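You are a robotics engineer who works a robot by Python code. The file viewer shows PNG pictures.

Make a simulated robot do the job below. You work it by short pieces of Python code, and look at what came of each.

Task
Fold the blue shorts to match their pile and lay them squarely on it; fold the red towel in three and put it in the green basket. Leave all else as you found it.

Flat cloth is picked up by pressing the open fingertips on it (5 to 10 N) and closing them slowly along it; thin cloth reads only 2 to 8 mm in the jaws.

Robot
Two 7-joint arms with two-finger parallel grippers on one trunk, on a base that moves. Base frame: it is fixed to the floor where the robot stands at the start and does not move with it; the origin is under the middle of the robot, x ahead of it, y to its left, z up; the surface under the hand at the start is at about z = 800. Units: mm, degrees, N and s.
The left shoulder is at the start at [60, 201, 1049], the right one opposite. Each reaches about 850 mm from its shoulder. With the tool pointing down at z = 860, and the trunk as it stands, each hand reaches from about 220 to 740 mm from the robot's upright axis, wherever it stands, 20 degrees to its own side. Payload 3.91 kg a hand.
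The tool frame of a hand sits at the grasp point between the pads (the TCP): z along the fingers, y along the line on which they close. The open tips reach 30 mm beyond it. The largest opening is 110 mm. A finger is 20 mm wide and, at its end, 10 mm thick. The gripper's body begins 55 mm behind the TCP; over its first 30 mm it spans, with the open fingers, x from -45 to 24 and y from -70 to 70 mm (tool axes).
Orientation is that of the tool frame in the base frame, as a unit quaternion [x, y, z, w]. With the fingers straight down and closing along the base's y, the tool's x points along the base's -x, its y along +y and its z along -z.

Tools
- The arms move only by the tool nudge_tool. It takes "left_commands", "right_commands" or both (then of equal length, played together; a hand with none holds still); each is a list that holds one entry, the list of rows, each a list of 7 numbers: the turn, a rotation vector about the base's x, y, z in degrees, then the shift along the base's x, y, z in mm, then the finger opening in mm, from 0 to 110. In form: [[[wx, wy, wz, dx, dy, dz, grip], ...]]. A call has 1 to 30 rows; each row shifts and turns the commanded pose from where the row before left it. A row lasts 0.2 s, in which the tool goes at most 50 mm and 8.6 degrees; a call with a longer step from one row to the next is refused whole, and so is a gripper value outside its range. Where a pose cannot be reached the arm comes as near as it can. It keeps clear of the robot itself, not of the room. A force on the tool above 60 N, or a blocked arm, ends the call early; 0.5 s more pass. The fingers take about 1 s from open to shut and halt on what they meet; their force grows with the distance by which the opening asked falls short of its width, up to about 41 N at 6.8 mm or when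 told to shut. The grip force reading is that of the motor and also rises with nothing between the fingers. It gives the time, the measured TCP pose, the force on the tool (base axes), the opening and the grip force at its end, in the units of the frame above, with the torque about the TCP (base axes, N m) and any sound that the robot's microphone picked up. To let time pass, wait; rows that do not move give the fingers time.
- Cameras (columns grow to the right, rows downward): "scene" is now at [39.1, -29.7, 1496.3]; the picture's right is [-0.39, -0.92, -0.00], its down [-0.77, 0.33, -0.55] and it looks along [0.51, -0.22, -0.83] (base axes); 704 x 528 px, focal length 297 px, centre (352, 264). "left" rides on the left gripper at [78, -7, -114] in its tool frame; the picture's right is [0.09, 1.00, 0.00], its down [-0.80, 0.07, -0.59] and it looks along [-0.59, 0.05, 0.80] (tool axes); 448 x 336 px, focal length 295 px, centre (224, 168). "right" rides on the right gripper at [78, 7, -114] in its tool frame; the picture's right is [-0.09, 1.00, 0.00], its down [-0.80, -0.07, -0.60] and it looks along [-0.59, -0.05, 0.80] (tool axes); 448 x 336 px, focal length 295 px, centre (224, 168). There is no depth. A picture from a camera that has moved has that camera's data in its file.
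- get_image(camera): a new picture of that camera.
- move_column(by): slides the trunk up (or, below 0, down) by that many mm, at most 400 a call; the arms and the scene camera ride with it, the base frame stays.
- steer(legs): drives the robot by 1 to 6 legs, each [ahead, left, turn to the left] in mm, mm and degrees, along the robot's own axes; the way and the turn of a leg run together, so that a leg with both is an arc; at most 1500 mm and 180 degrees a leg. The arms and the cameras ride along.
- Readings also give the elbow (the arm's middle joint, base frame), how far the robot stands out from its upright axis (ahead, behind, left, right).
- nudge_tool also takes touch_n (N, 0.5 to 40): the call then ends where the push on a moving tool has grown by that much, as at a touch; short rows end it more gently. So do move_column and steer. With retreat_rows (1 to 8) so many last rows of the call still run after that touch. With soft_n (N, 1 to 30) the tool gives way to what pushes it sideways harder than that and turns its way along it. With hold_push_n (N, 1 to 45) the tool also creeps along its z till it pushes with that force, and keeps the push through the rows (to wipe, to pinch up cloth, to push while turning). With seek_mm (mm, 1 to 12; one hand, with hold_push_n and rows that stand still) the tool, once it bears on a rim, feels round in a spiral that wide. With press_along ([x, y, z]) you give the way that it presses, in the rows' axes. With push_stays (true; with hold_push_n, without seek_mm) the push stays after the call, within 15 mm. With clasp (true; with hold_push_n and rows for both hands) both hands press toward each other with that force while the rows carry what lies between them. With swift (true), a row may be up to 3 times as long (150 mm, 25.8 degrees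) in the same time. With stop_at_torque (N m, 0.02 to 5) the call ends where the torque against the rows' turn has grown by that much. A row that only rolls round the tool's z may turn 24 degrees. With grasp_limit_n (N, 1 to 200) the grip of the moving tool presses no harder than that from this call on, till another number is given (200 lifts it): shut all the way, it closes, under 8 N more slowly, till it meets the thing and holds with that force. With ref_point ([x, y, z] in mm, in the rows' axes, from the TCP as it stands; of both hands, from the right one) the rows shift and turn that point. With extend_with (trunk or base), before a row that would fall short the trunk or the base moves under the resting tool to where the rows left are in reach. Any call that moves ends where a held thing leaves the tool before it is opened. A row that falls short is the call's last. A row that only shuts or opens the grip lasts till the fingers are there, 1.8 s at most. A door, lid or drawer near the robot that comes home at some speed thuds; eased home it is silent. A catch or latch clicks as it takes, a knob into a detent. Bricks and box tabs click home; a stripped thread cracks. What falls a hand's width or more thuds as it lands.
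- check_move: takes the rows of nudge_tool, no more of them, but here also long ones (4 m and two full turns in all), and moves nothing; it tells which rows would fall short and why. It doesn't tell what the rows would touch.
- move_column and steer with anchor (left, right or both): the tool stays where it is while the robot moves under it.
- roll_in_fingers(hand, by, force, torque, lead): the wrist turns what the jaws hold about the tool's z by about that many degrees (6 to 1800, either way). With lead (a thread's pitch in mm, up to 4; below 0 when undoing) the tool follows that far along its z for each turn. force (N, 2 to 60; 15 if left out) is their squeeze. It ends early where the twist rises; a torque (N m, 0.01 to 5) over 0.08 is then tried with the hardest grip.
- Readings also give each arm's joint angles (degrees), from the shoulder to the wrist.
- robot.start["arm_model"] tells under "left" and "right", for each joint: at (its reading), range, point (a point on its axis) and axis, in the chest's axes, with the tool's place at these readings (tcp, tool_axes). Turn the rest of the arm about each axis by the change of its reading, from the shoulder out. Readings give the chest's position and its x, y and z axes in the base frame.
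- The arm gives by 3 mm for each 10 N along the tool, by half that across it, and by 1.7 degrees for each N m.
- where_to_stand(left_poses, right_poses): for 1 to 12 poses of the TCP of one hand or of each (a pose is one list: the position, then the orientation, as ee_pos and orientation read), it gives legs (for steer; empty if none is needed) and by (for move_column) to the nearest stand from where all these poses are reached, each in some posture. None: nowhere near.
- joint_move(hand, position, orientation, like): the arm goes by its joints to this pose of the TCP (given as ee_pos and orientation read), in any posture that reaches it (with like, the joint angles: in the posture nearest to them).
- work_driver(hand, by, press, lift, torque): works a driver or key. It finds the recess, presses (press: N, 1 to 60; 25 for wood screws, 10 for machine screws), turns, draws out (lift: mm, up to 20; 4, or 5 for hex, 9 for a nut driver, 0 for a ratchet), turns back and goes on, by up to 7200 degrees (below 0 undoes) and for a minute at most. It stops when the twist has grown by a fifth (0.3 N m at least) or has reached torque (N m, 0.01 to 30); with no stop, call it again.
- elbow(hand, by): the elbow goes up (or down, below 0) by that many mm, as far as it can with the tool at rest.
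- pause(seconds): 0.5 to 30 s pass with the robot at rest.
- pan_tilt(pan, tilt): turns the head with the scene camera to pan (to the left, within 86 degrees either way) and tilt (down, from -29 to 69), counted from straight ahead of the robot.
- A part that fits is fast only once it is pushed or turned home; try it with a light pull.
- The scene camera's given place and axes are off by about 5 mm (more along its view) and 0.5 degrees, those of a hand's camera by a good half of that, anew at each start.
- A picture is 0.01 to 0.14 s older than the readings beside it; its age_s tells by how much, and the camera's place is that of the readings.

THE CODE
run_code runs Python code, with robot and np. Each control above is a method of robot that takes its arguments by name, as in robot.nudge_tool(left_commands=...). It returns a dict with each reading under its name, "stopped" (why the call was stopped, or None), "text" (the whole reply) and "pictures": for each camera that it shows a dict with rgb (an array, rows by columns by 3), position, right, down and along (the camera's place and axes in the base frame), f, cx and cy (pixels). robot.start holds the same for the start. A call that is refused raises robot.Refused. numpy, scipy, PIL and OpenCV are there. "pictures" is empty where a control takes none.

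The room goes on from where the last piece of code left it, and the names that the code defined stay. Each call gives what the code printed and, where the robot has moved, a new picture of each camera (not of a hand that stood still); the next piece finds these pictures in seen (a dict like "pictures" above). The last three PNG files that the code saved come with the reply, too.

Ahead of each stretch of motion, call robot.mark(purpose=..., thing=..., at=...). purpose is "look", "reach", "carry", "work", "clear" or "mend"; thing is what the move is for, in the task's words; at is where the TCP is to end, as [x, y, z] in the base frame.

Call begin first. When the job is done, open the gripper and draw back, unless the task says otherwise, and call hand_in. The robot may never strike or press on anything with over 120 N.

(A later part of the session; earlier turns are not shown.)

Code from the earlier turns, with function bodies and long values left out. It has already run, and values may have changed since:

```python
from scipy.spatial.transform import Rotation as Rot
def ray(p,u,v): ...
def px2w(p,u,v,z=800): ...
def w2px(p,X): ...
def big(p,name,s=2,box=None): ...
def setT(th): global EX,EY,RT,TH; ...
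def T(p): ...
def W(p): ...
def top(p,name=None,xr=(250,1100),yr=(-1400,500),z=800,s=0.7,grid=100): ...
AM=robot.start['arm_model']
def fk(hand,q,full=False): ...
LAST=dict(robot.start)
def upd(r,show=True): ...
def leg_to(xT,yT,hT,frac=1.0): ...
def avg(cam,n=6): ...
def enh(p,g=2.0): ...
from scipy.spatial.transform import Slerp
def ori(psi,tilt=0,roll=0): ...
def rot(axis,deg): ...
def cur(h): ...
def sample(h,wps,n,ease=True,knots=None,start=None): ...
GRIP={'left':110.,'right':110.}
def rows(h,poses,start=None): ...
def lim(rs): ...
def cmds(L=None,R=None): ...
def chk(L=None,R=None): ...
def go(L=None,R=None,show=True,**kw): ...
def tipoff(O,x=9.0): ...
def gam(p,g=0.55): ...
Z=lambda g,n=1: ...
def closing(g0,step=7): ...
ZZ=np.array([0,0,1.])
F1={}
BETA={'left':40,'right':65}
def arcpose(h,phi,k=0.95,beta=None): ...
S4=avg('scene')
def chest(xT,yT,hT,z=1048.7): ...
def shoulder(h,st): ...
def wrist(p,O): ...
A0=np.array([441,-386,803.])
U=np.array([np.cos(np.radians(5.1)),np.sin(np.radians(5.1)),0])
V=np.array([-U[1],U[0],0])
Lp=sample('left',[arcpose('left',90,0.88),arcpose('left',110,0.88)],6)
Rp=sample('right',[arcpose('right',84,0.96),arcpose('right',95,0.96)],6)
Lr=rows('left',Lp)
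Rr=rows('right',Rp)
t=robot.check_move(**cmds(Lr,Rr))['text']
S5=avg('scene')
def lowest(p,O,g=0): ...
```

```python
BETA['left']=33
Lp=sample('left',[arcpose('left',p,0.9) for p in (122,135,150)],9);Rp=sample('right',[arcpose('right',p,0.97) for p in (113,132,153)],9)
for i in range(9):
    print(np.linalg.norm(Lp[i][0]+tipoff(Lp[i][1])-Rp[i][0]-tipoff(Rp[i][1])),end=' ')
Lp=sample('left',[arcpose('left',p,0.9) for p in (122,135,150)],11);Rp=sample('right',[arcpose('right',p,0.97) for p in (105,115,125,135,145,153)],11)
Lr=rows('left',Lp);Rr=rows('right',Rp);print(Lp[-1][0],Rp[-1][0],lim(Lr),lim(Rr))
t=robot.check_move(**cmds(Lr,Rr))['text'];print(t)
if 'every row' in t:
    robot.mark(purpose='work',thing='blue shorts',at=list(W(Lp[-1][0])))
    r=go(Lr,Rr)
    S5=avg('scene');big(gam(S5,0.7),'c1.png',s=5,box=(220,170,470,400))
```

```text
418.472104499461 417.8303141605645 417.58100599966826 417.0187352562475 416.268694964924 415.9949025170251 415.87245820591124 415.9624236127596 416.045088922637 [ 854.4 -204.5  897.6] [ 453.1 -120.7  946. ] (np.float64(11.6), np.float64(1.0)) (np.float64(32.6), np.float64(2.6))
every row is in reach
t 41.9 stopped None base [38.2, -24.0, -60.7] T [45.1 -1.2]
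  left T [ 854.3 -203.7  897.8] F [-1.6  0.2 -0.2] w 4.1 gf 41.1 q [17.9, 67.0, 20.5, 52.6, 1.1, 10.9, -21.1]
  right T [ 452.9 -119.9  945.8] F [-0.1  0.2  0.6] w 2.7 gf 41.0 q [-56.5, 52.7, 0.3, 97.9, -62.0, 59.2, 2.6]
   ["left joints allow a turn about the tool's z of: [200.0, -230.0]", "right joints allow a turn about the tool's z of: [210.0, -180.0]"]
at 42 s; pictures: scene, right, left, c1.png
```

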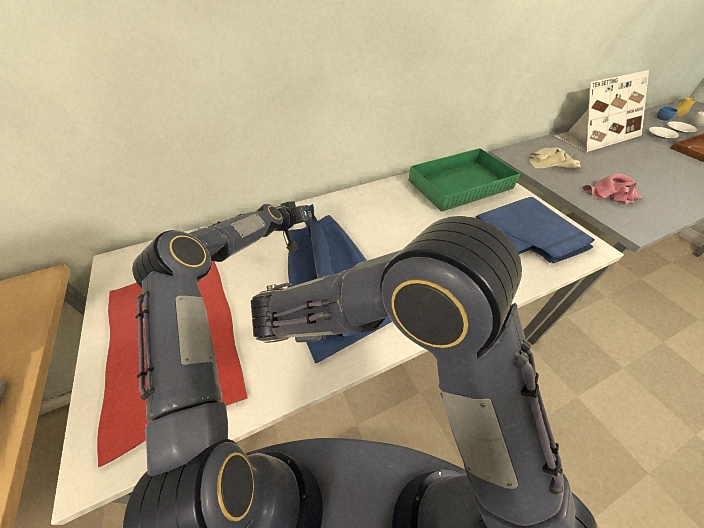

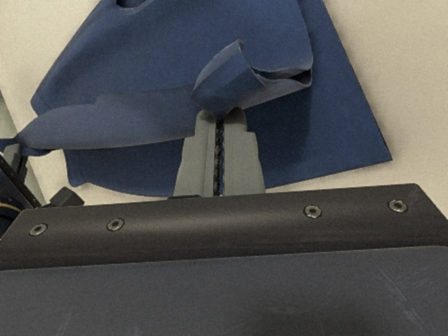

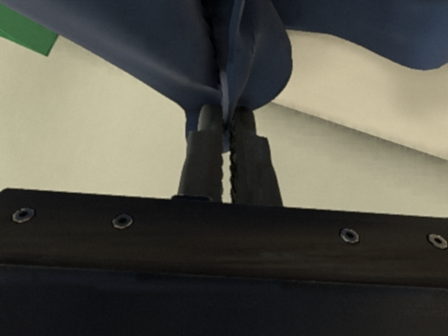

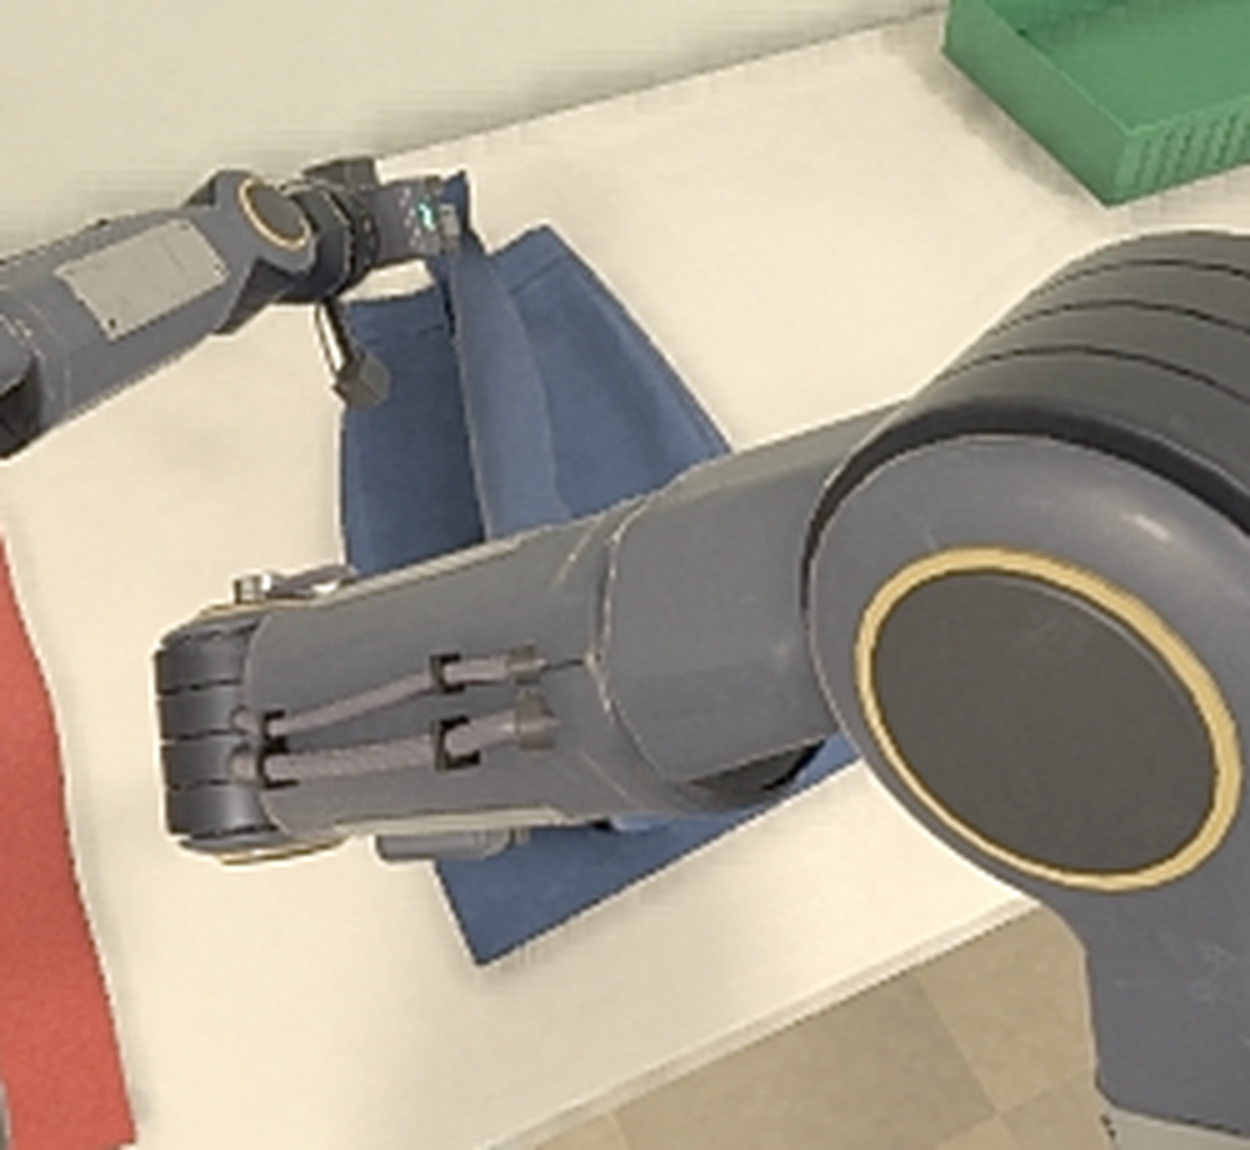

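```python
Rr_=avg('right');Ll_=avg('left')
big(gam(Rr_),'c1.png',s=3,box=(0,0,448,220));big(gam(Ll_,0.45),'c2.png',s=3,box=(0,0,448,220))
top(gam(S5,0.7),'t1.png',xr=(300,1050),yr=(-700,100),s=1.3,z=805,grid=50)
```

```text
at 42 s; pictures: c1.png, c2.png, t1.png
```

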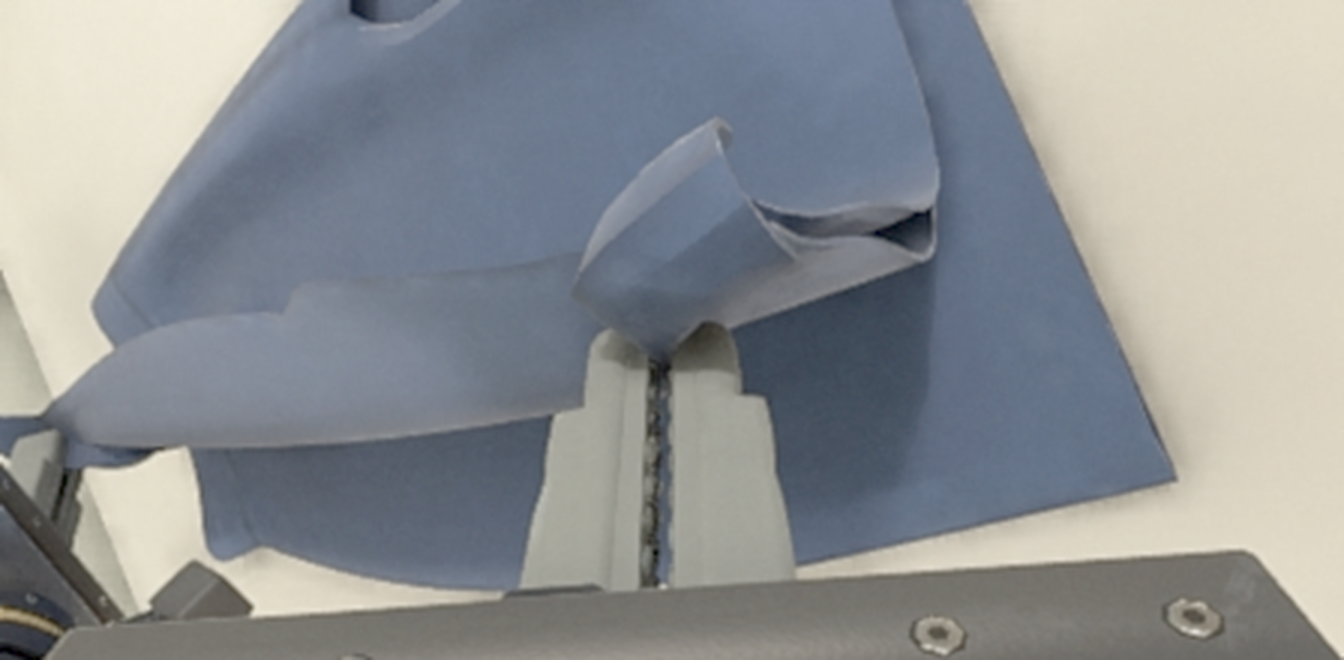

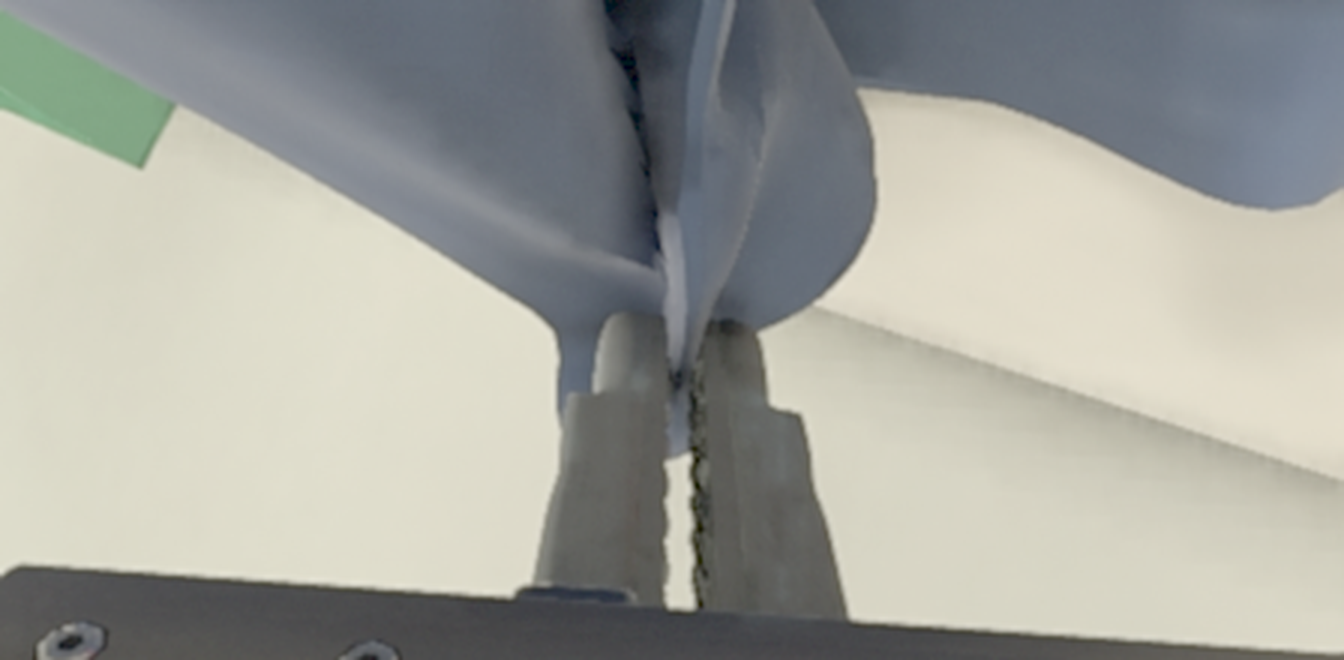

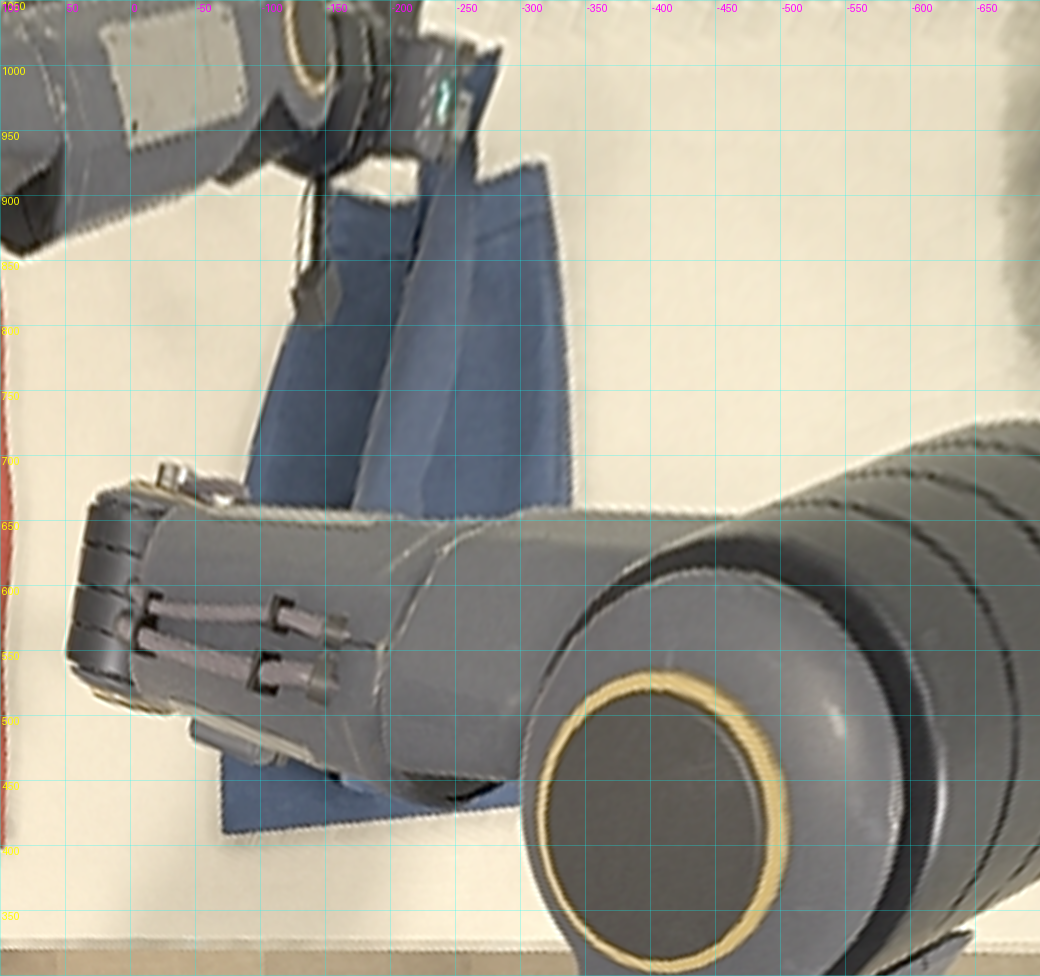

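```python
def tri(*obs):
    A=np.zeros((3,3));b=np.zeros(3)
    for p,u,v in obs:
        d=ray(p,u,v);d/=np.linalg.norm(d);M=np.eye(3)-np.outer(d,d);A+=M;b+=M@p['position']
    X=np.linalg.solve(A,b);return T(X),[np.round(w2px(p,X)-[u,v],1) for p,u,v in obs]
print(tri((S5,329.6,215.2),(Rr_,30.7,101.7)))
print('hem corner',tri((S5,220+480/5,170+965/5),(Rr_,1176/3,481/3)))
print('waist corner',tri((S5,220+341/5,170+300/5),(Rr_,212/3,556/3)))
top(gam(Rr_,0.6),'t1.png',xr=(350,1000),yr=(-450,0),s=1.6,z=812,grid=50)
print(T(Rr_['position']),T(S5['position']))
for h in ('left','right'):
    p,O=cur(h);g=p+tipoff(O);print(h,g,(g-A0)@U,(g-A0)@V)
```

```text
(array([ 902.6, -310. ,  822.7]), [array([-0.4,  0. ]), array([-0.2, -0.7])])
hem corner (array([411. , -71.9, 802.9]), [array([-0.3, -0.1]), array([ 0.5, -0.8])])
waist corner (array([ 897.1, -152.6,  815.1]), [array([-0.,  0.]), array([-0., -0.])])
[ 367.6 -124.8 1055. ] [  96.4  -21.6 1507.4]
left [ 864.9 -222.4  875. ] 436.77262299675647 125.30677329076448
right [ 459.7 -142.4  925.1] 40.247260470297725 241.00935134147687
at 42 s; pictures: t1.png
```

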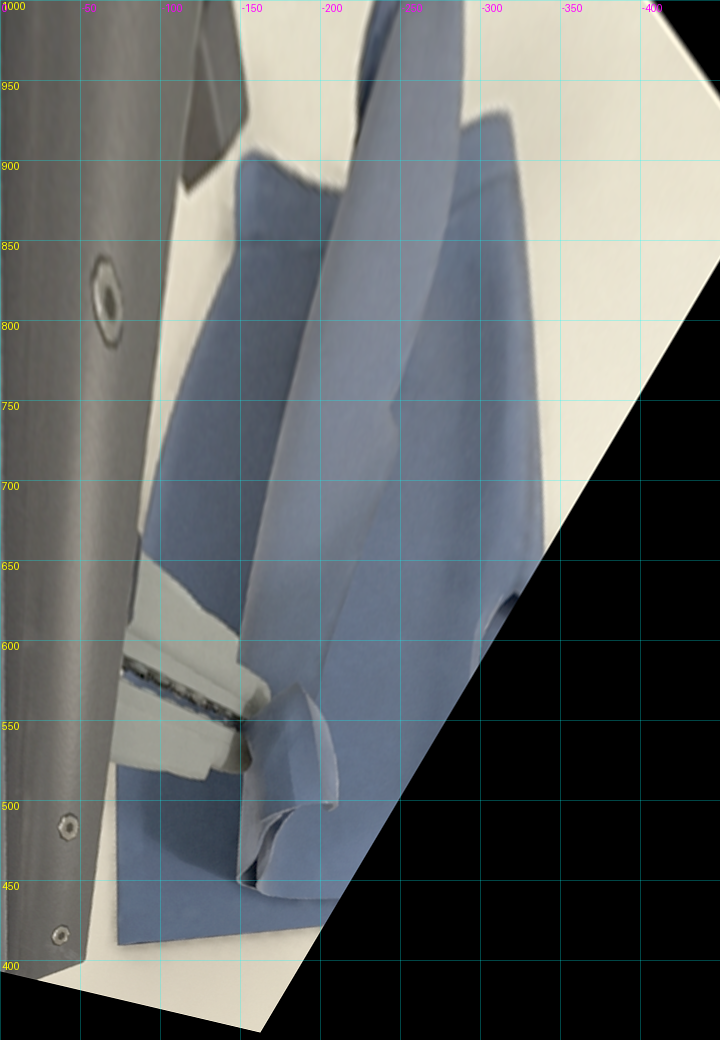

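```python
def fp(h,x,hh,beta,da=0):
    f=F1[h];g=A0+U*(f['a']+da)+V*x+ZZ*hh;O=rot(U,-beta)@f['O'];return (g-tipoff(O),O,0.)
n=13
Lp=sample('left',[fp('left',80,118,35),fp('left',30,156,41),fp('left',-8,146,45)],n,knots=[0,.37,.8,1])
Rp=sample('right',[fp('right',150,205,62),fp('right',50,283,66),fp('right',-15,272,68)],n,knots=[0,.37,.8,1])
Lr=rows('left',Lp);Rr=rows('right',Rp);print(Lp[-1][0],Rp[-1][0],lim(Lr),lim(Rr))
print([round(np.linalg.norm(Lp[i][0]+tipoff(Lp[i][1])-Rp[i][0]-tipoff(Rp[i][1]))) for i in range(n)])
t=robot.check_move(**cmds(Lr,Rr))['text'];print(t)
if 'every row' in t:
    robot.mark(purpose='mend',thing='blue shorts',at=list(W(Lp[-1][0])))
    r=go(Lr,Rr)
    S5=avg('scene');big(gam(S5,0.7),'c1.png',s=5,box=(240,150,490,380));top(gam(S5,0.7),'t1.png',xr=(300,1050),yr=(-700,100),s=1.3,z=805,grid=50)
```

```text
[ 865.7 -330.9  965.5] [ 475.5 -371.7 1091.6] (np.float64(16.0), np.float64(1.7)) (np.float64(31.2), np.float64(0.9))
[416, 414, 413, 412, 412, 412, 414, 416, 417, 417, 416, 416, 416]
every row is in reach
t 45.3 stopped None base [38.2, -24.0, -60.6] T [45.1 -1.2]
  left T [ 865.7 -331.9  965.4] F [-1.7 -0.4 -0.2] w 3.9 gf 41.2 q [6.4, 80.8, 29.2, 24.8, 5.0, 16.1, -20.6]
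  right T [ 475.9 -372.7 1090.9] F [0.4 1.1 0.7] w 2.6 gf 40.8 q [-36.7, 30.1, -7.4, 94.9, -68.2, 56.4, -32.8]
   ["left joints allow a turn about the tool's z of: [170.0, -210.0]", "right joints allow a turn about the tool's z of: [290.0, -140.0]"]
at 46 s; pictures: scene, right, left, c1.png, t1.png
```

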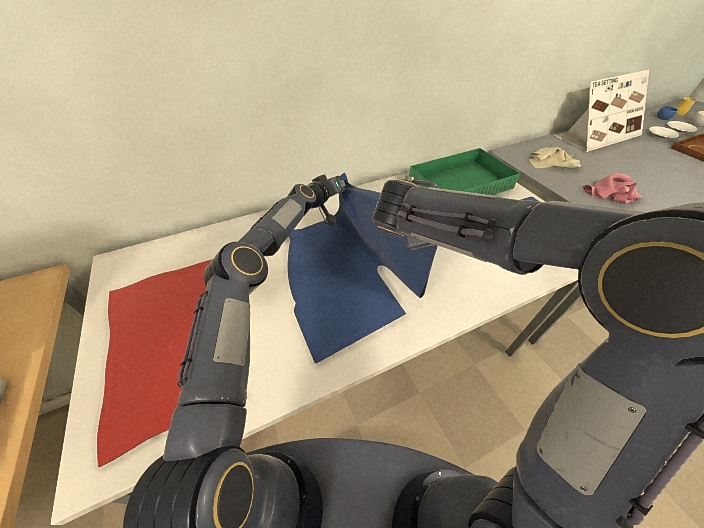

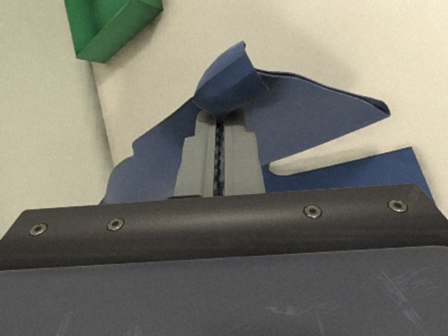

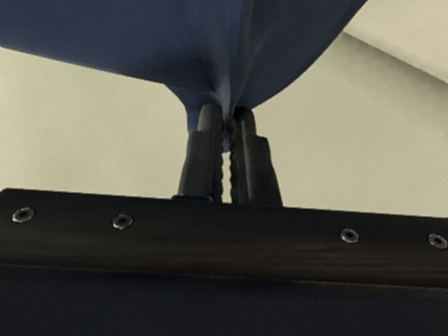

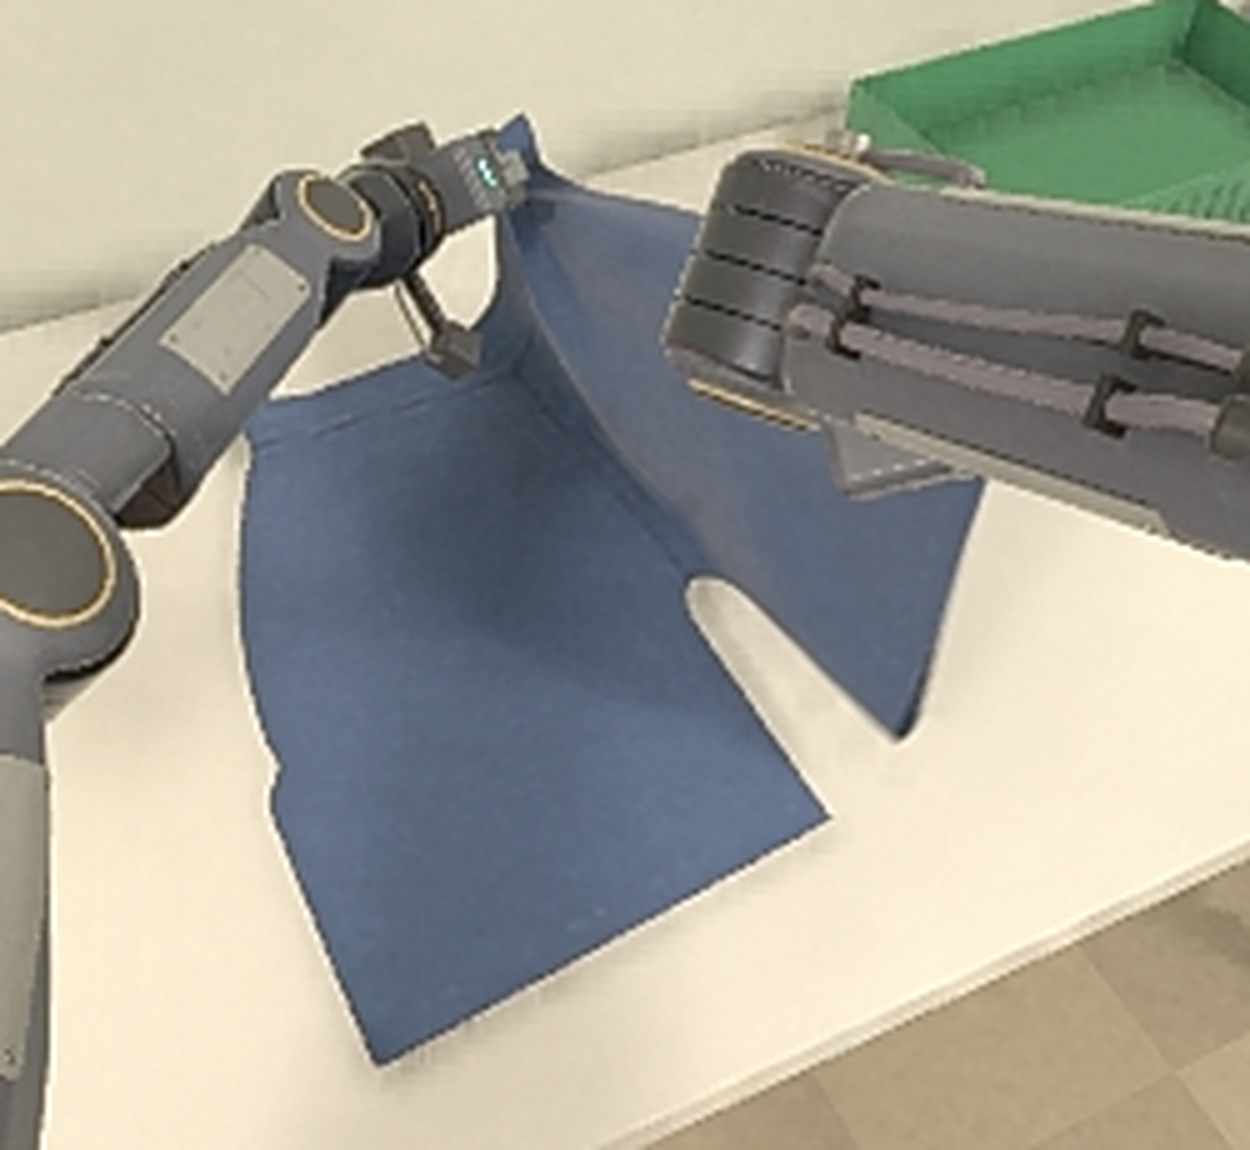

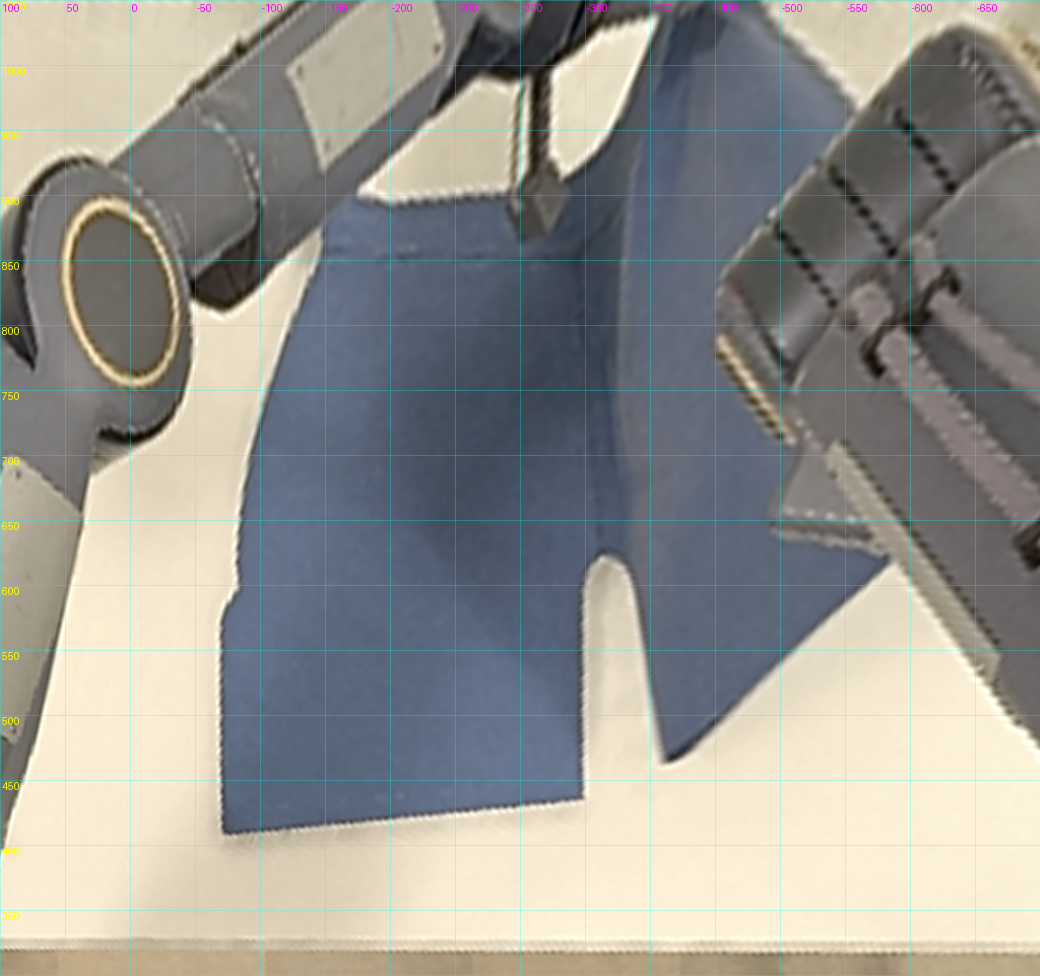

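```python
n=15
kn=[0,.22,.6,1]
Lp=sample('left',[fp('left',25,125,44),fp('left',68,82,42),fp('left',108,46,39)],n,knots=kn)
Rp=sample('right',[fp('right',40,250,70),fp('right',135,157,75),fp('right',228,66,80)],n,knots=kn)
Lr=rows('left',Lp);Rr=rows('right',Rp);print(Lp[-1][0],Rp[-1][0],lim(Lr),lim(Rr),lowest(*Lp[-1][:2]),lowest(*Rp[-1][:2]))
print([round(np.linalg.norm(Lp[i][0]+tipoff(Lp[i][1])-Rp[i][0]-tipoff(Rp[i][1]))) for i in range(n)])
t=robot.check_move(**cmds(Lr,Rr))['text'];print(t)
if 'every row' in t:
    robot.mark(purpose='work',thing='blue shorts',at=list(W(Lp[-1][0])))
    r=go(Lr,Rr)
    S5=avg('scene');Rr_=avg('right');big(gam(Rr_),'c1.png',s=3,box=(0,0,448,220));top(gam(S5,0.7),'t1.png',xr=(300,1050),yr=(-600,100),s=1.3,z=812,grid=50)
```

```text
[ 855.6 -217.3  868.1] [ 453.6 -126.8  879.8] (np.float64(13.7), np.float64(0.6)) (np.float64(30.8), np.float64(1.1)) {'cam': 856, 'body': 837, 'tips': 843} {'cam': 984, 'body': 839, 'tips': 852}
[416, 416, 416, 416, 415, 413, 411, 409, 409, 409, 410, 411, 413, 414, 415]
every row is in reach
t 50.4 stopped None base [38.2, -24.0, -60.6] T [45.1 -1.2]
  left T [ 855.5 -216.2  867.5] F [-1.2 -0.2  0.1] w 3.9 gf 41.4 q [27.4, 77.4, 41.4, 50.7, 1.1, 6.4, -36.2]
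  right T [ 453.6 -126.2  880.7] F [-0.2  0.6  1.6] w 2.6 gf 39.7 q [-62.2, 70.8, -3.9, 93.2, -71.9, 70.4, 12.7]
   ["left joints allow a turn about the tool's z of: [190.0, -260.0]", "right joints allow a turn about the tool's z of: [190.0, -180.0]"]
at 51 s; pictures: scene, right, left, c1.png, t1.png
```

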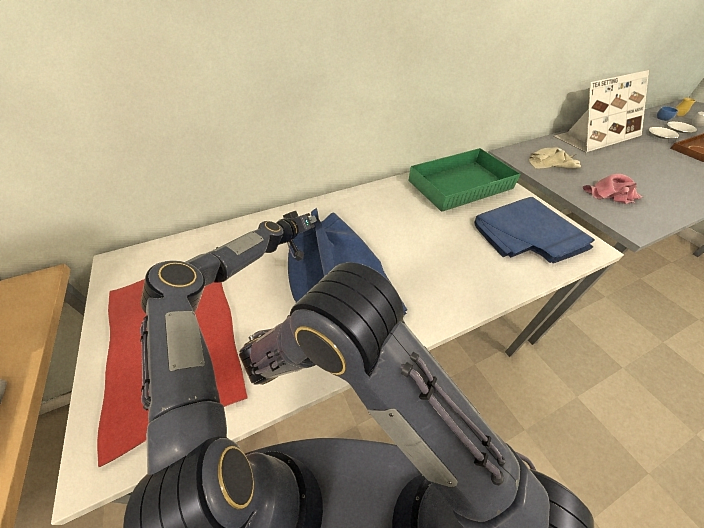

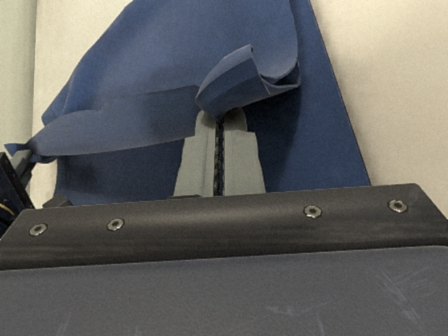

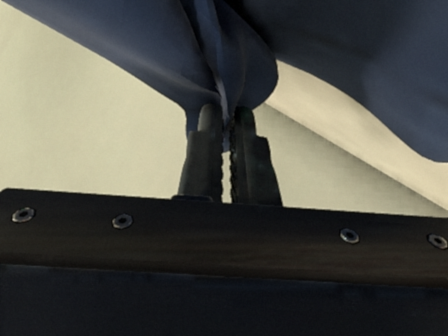

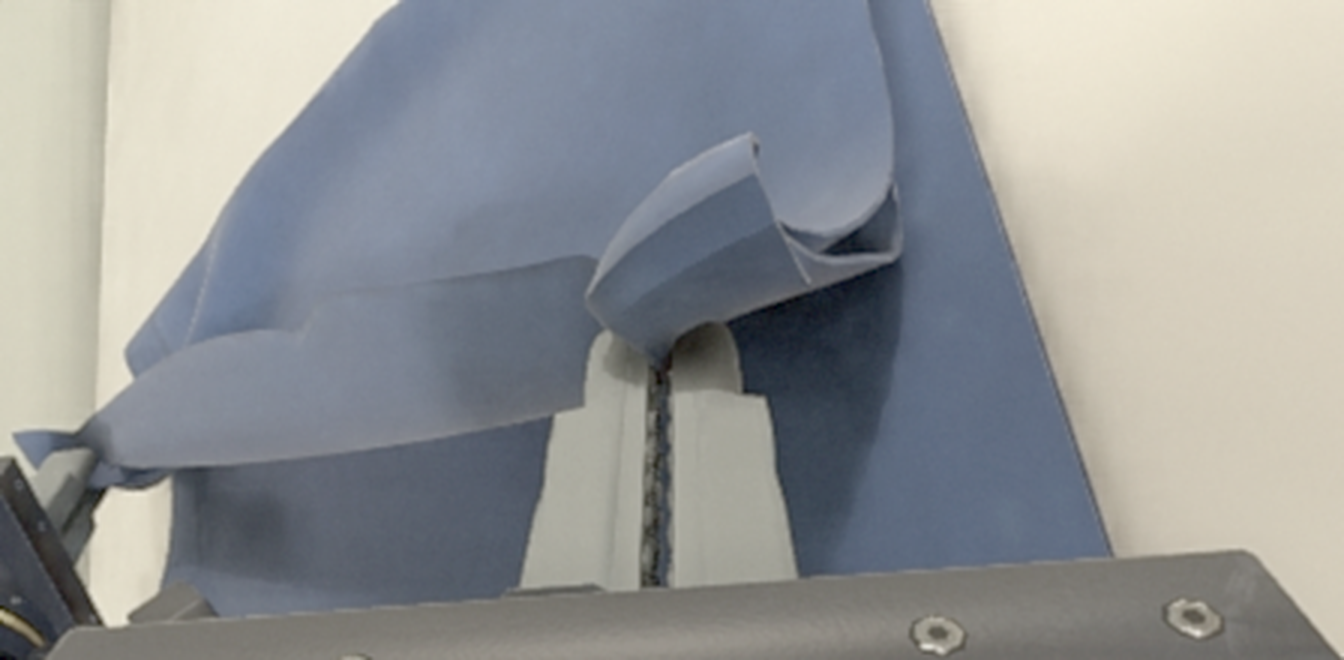

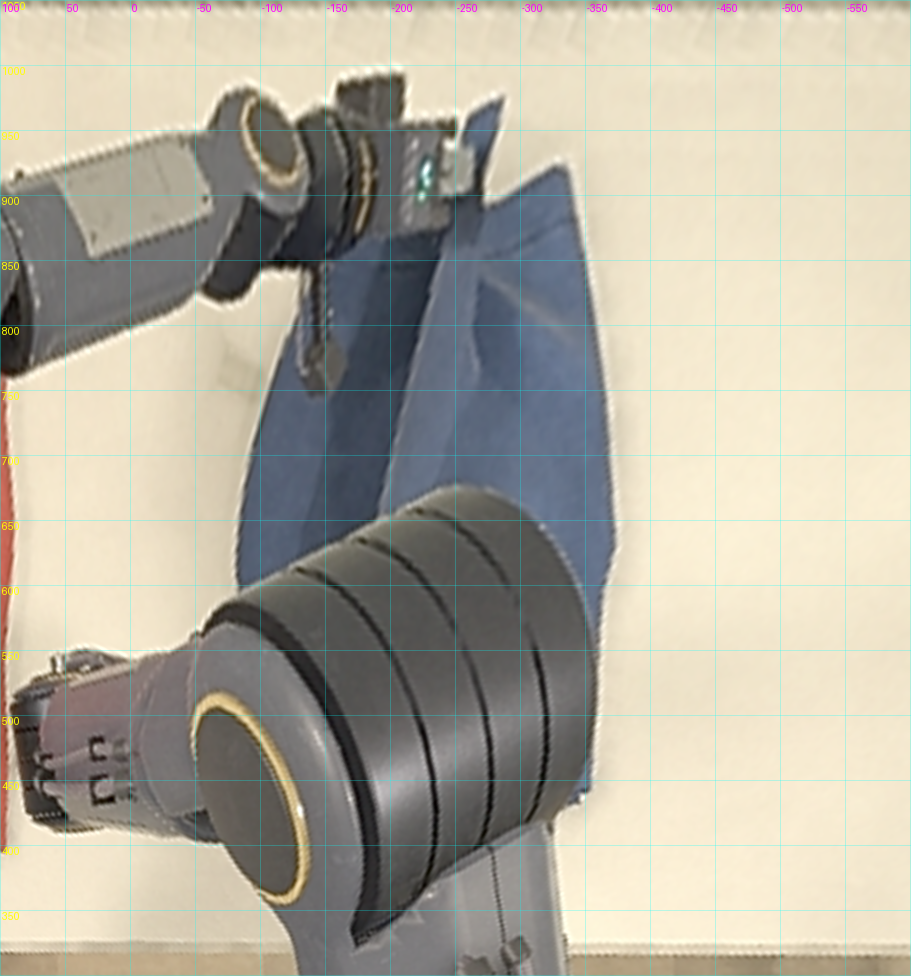

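```python
Lp=sample('left',[fp('left',110,44,39,-4)],2,ease=False);Rp=sample('right',[fp('right',247,57,80,-6)],2,ease=False)
r=go(rows('left',Lp),rows('right',Rp),show=False)
robot.mark(purpose='clear',thing='blue shorts',at=list(W(Lp[-1][0]+V*75+[0,0,45])))
def rel(h,d,g,n,O=None):
    p,O0=cur(h);return sample(h,[(p+np.array(d),O0 if O is None else O,g)],n)
GRIP['left']=GRIP['right']=40
pl,Ol=cur('left');pr,Or=cur('right')
Lr=Z(40)+rows('left',sample('left',[(pl+V*40+[-5,0,8],Ol,40),(pl+V*85+[-15,0,45],Ol,45)],6))
Rr=Z(40)+rows('right',sample('right',[(pr+V*40+[-5,0,8],Or,40),(pr+V*65+[-5,0,55],rot(U,12)@Or,45)],6))
t=robot.check_move(**cmds(Lr,Rr))['text'];print(t)
if 'every row' in t:
    r=go(Lr,Rr)
    S5=avg('scene');Rr_=avg('right');big(gam(Rr_),'c1.png',s=3,box=(0,0,448,220));top(gam(S5,0.7),'t1.png',xr=(300,1050),yr=(-600,100),s=1.3,z=812,grid=50)
```

```text
every row is in reach
t 54.3 stopped None base [38.2, -24.0, -60.7] T [45.1 -1.2]
  left T [ 829.3 -130.9  912. ] F [-0.2 -0.4  0. ] w 44.9 gf 0.1 q [40.0, 64.3, 44.6, 70.2, 1.1, 4.7, -36.2]
  right T [434.9 -43.7 925.6] F [-1.   0.8  1.5] w 44.5 gf 0.1 q [-65.2, 64.2, 4.4, 89.7, -62.7, 72.9, 9.0]
   ["left joints allow a turn about the tool's z of: [200.0, -160.0]", "right joints allow a turn about the tool's z of: [180.0, -180.0]"]
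at 54 s; pictures: scene, right, left, c1.png, t1.png
```

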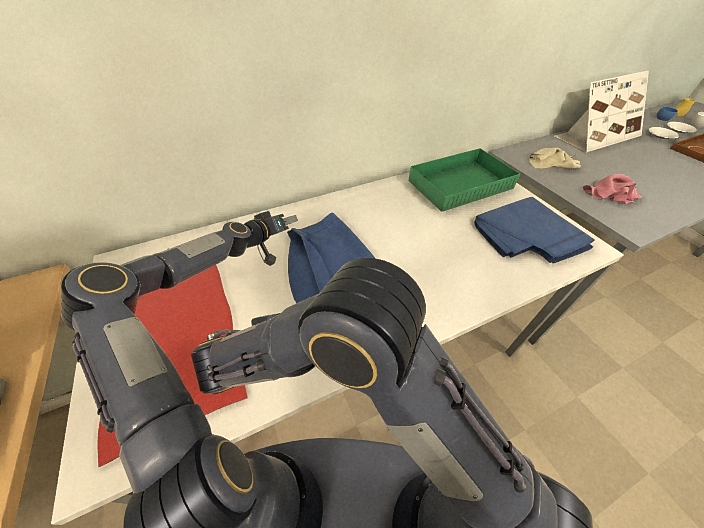

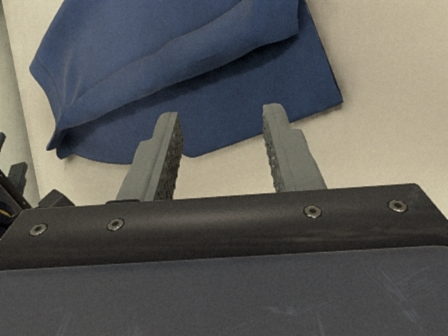

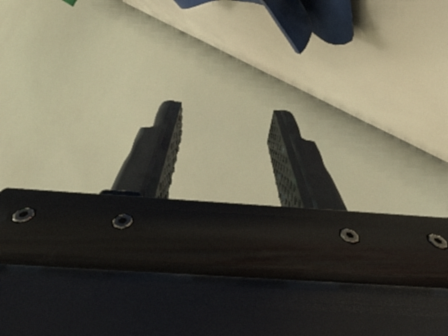

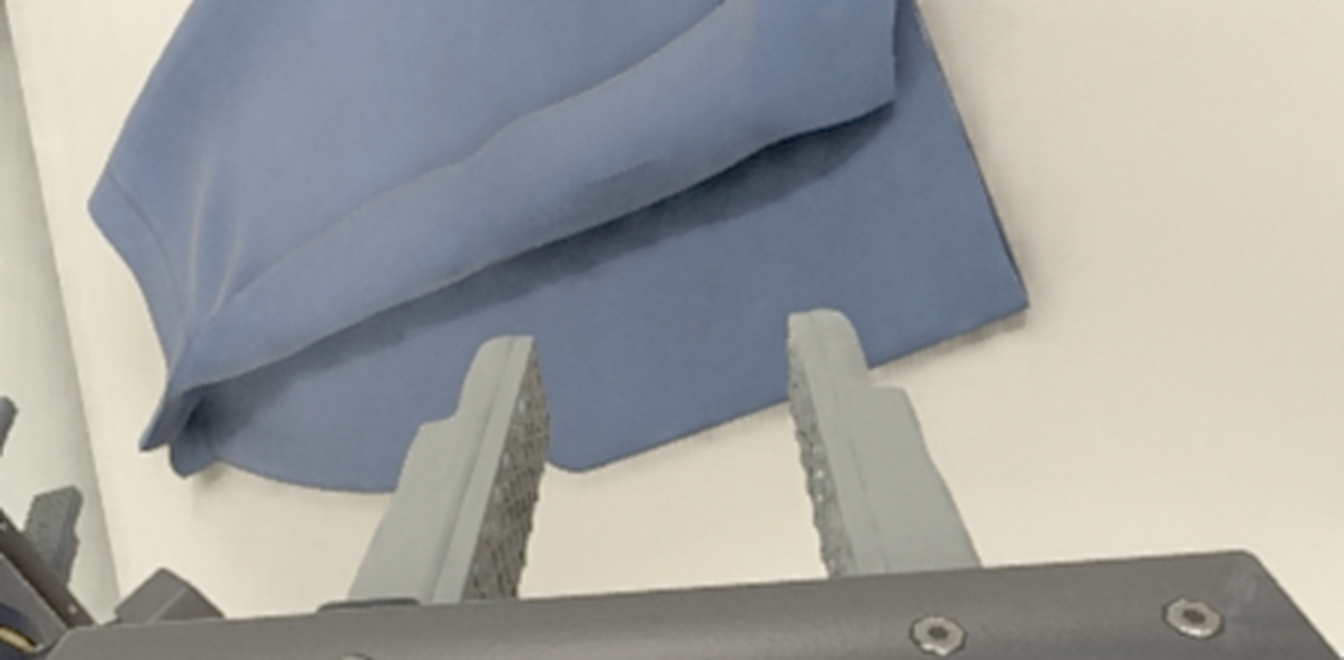

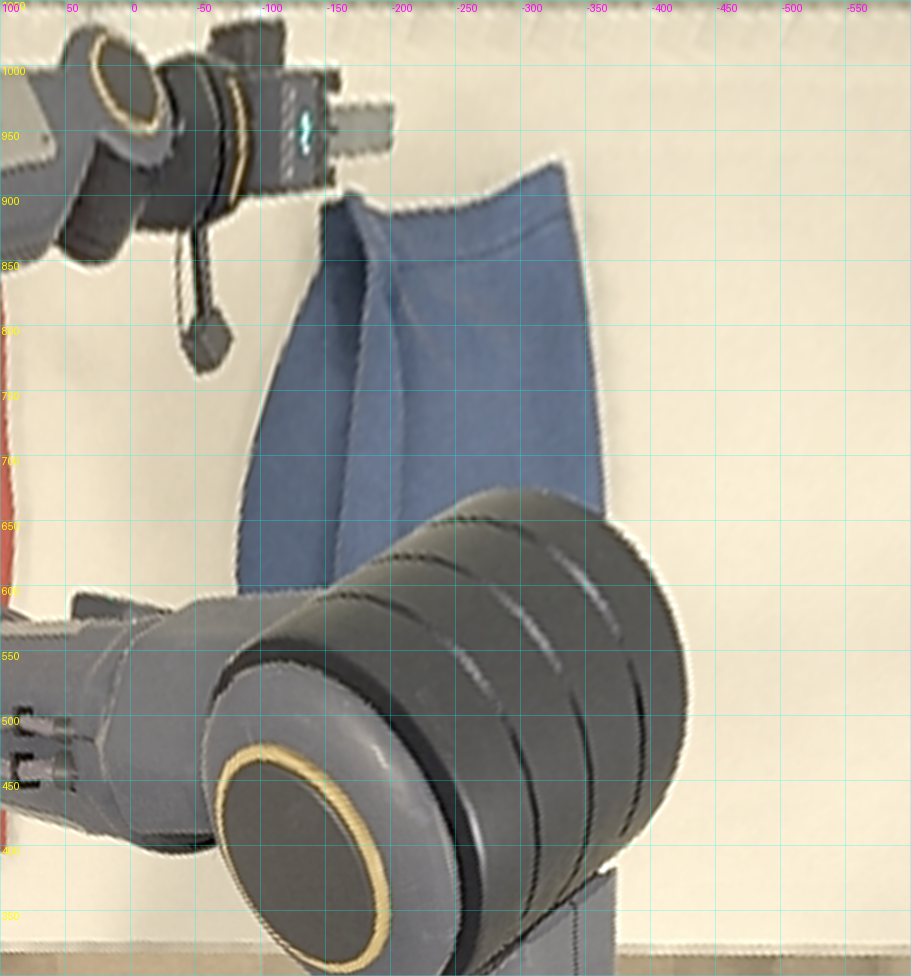

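```python
pr,Or=cur('right');OR1=ori(92,28)
Rp=sample('right',[(pr+[25,-70,45],Slerp([0,1],Rot.from_matrix([Or,OR1]))(0.35).as_matrix(),60),(np.array([530,-280,900.]),OR1,100)],16)
Rr=rows('right',Rp);print(lim(Rr))
t=robot.check_move(**cmds(None,Rr))['text'];print(t)
if 'every row' in t:
    robot.mark(purpose='mend',thing='blue shorts',at=list(W(Rp[-1][0])))
    r=go(None,Rr)
    S6=avg('scene');R6=avg('right');big(gam(R6),'c1.png',s=3,box=(0,0,448,220));top(gam(S6,0.7),'t1.png',xr=(300,1050),yr=(-600,100),s=1.3,z=812,grid=50)
```

```text
(np.float64(25.8), np.float64(5.6))
every row is in reach
t 57.8 stopped None base [38.2, -24.0, -60.7] T [45.1 -1.2]
  left T [ 829.1 -131.5  912. ] F [ 0.1 -0.3 -0.3] w 44.9 gf 0.0 q [40.2, 64.2, 44.8, 70.4, 1.1, 4.6, -36.3]
  right T [ 530.4 -280.8  900.2] F [ 0.1 -0.5 -0.6] w 99.6 gf 0.0 q [3.4, 67.0, 35.5, 60.1, -25.2, 73.5, -92.7]
   ["right joints allow a turn about the tool's z of: [300.0, -90.0]"]
at 58 s; pictures: scene, right, c1.png, t1.png
```

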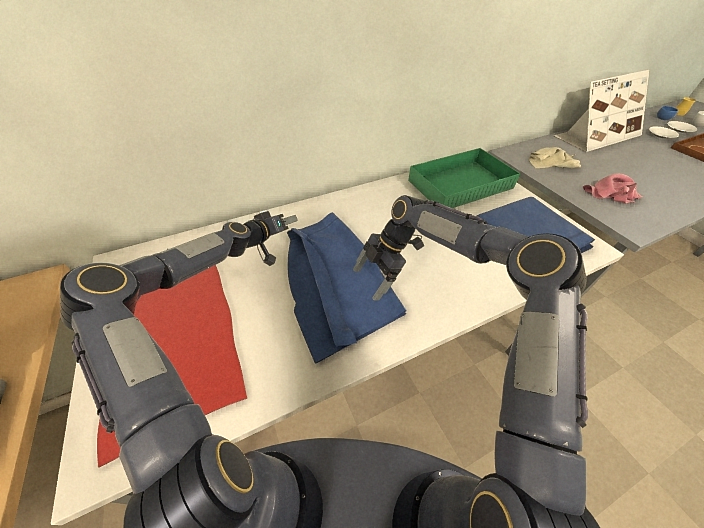

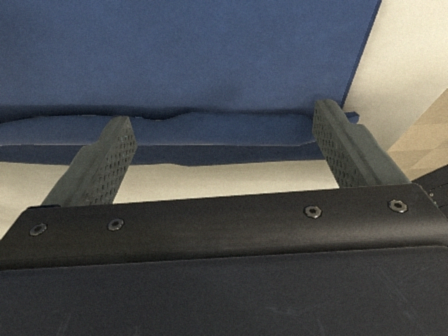

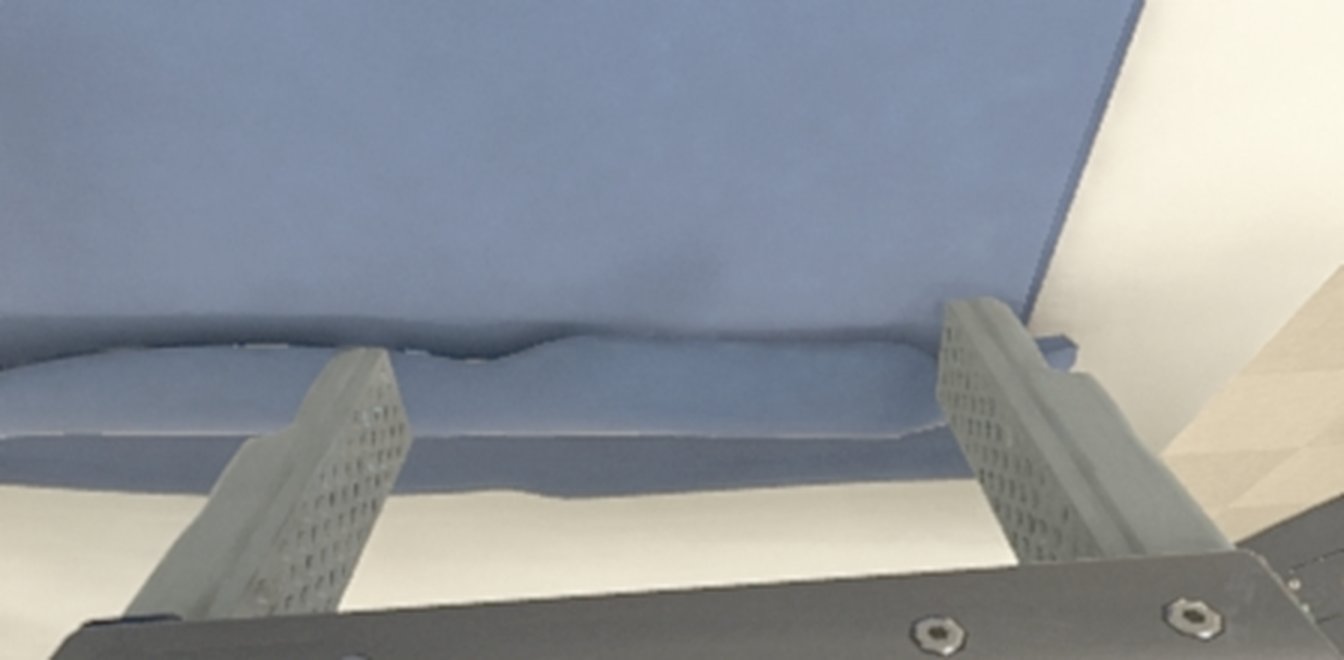

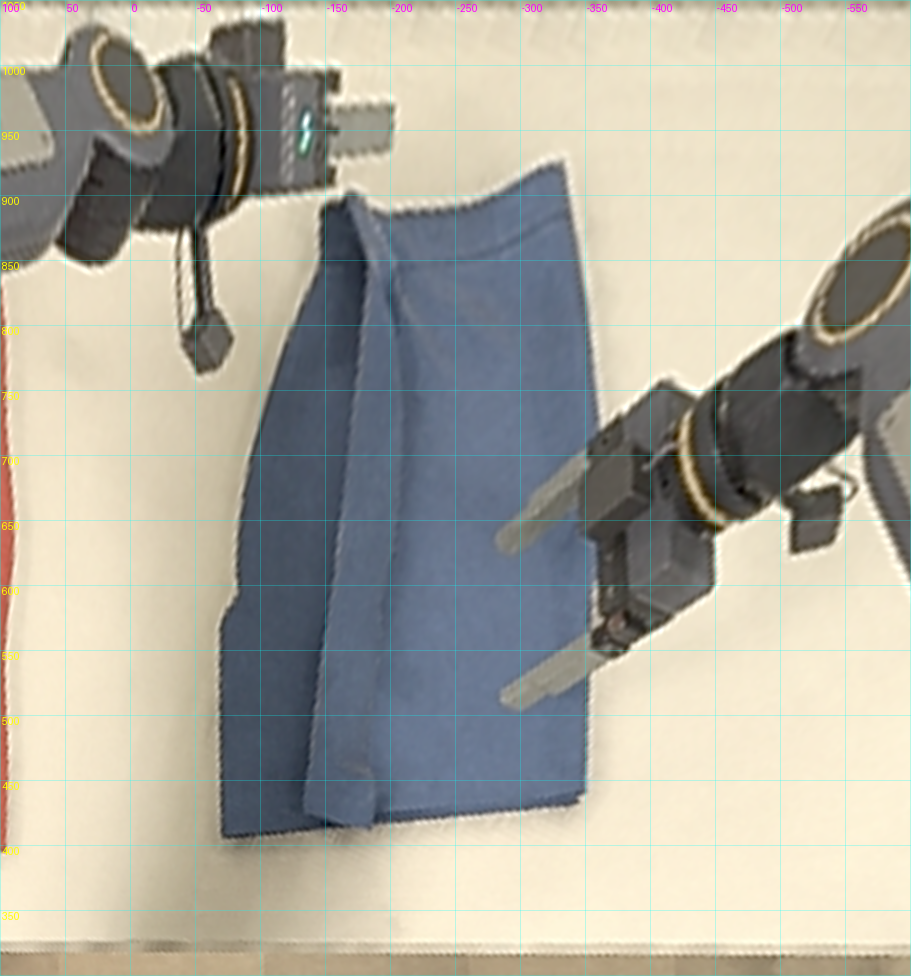

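```python
OS=ori(88,5)
def tp(x,y,z,O,g): return (np.array([x,y,z])-tipoff(O),O,g)
Rp=sample('right',[tp(545,-245,822,OS,110),tp(545,-228,810.5,OS,110)],6)
Rp+=[tp(545,y,z,OS,110) for y,z in [(-212,810.5),(-196,810.5),(-180,811),(-164,812),(-148,813),(-132,815),(-116,818),(-100,821),(-84,825),(-68,832),(-56,845),(-50,865)]]
Rr=rows('right',Rp);print(lim(Rr))
t=robot.check_move(**cmds(None,Rr))['text'];print(t)
if 'every row' in t:
    robot.mark(purpose='mend',thing='blue shorts',at=list(W(Rp[-1][0])))
    r=go(None,Rr)
    S6=avg('scene');R6=avg('right');big(gam(R6),'c1.png',s=3,box=(0,0,448,220));top(gam(S6,0.7),'t1.png',xr=(300,1050),yr=(-600,100),s=1.3,z=812,grid=50)
```

```text
(np.float64(22.0), np.float64(5.6))
every row is in reach
t 62.4 stopped None base [38.2, -24.0, -60.7] T [45.1 -1.2]
  left T [ 829.3 -131.2  911.8] F [ 0.1 -0.  -0.2] w 44.9 gf 0.0 q [40.1, 64.3, 44.7, 70.3, 1.1, 4.6, -36.3]
  right T [544.3 -43.1 895.9] F [ 0.  -0.2 -0.2] w 108.6 gf 0.1 q [-33.3, 73.4, 24.7, 58.3, -36.2, 68.9, -54.9]
   ["right joints allow a turn about the tool's z of: [260.0, -120.0]"]
at 62 s; pictures: scene, right, c1.png, t1.png
```

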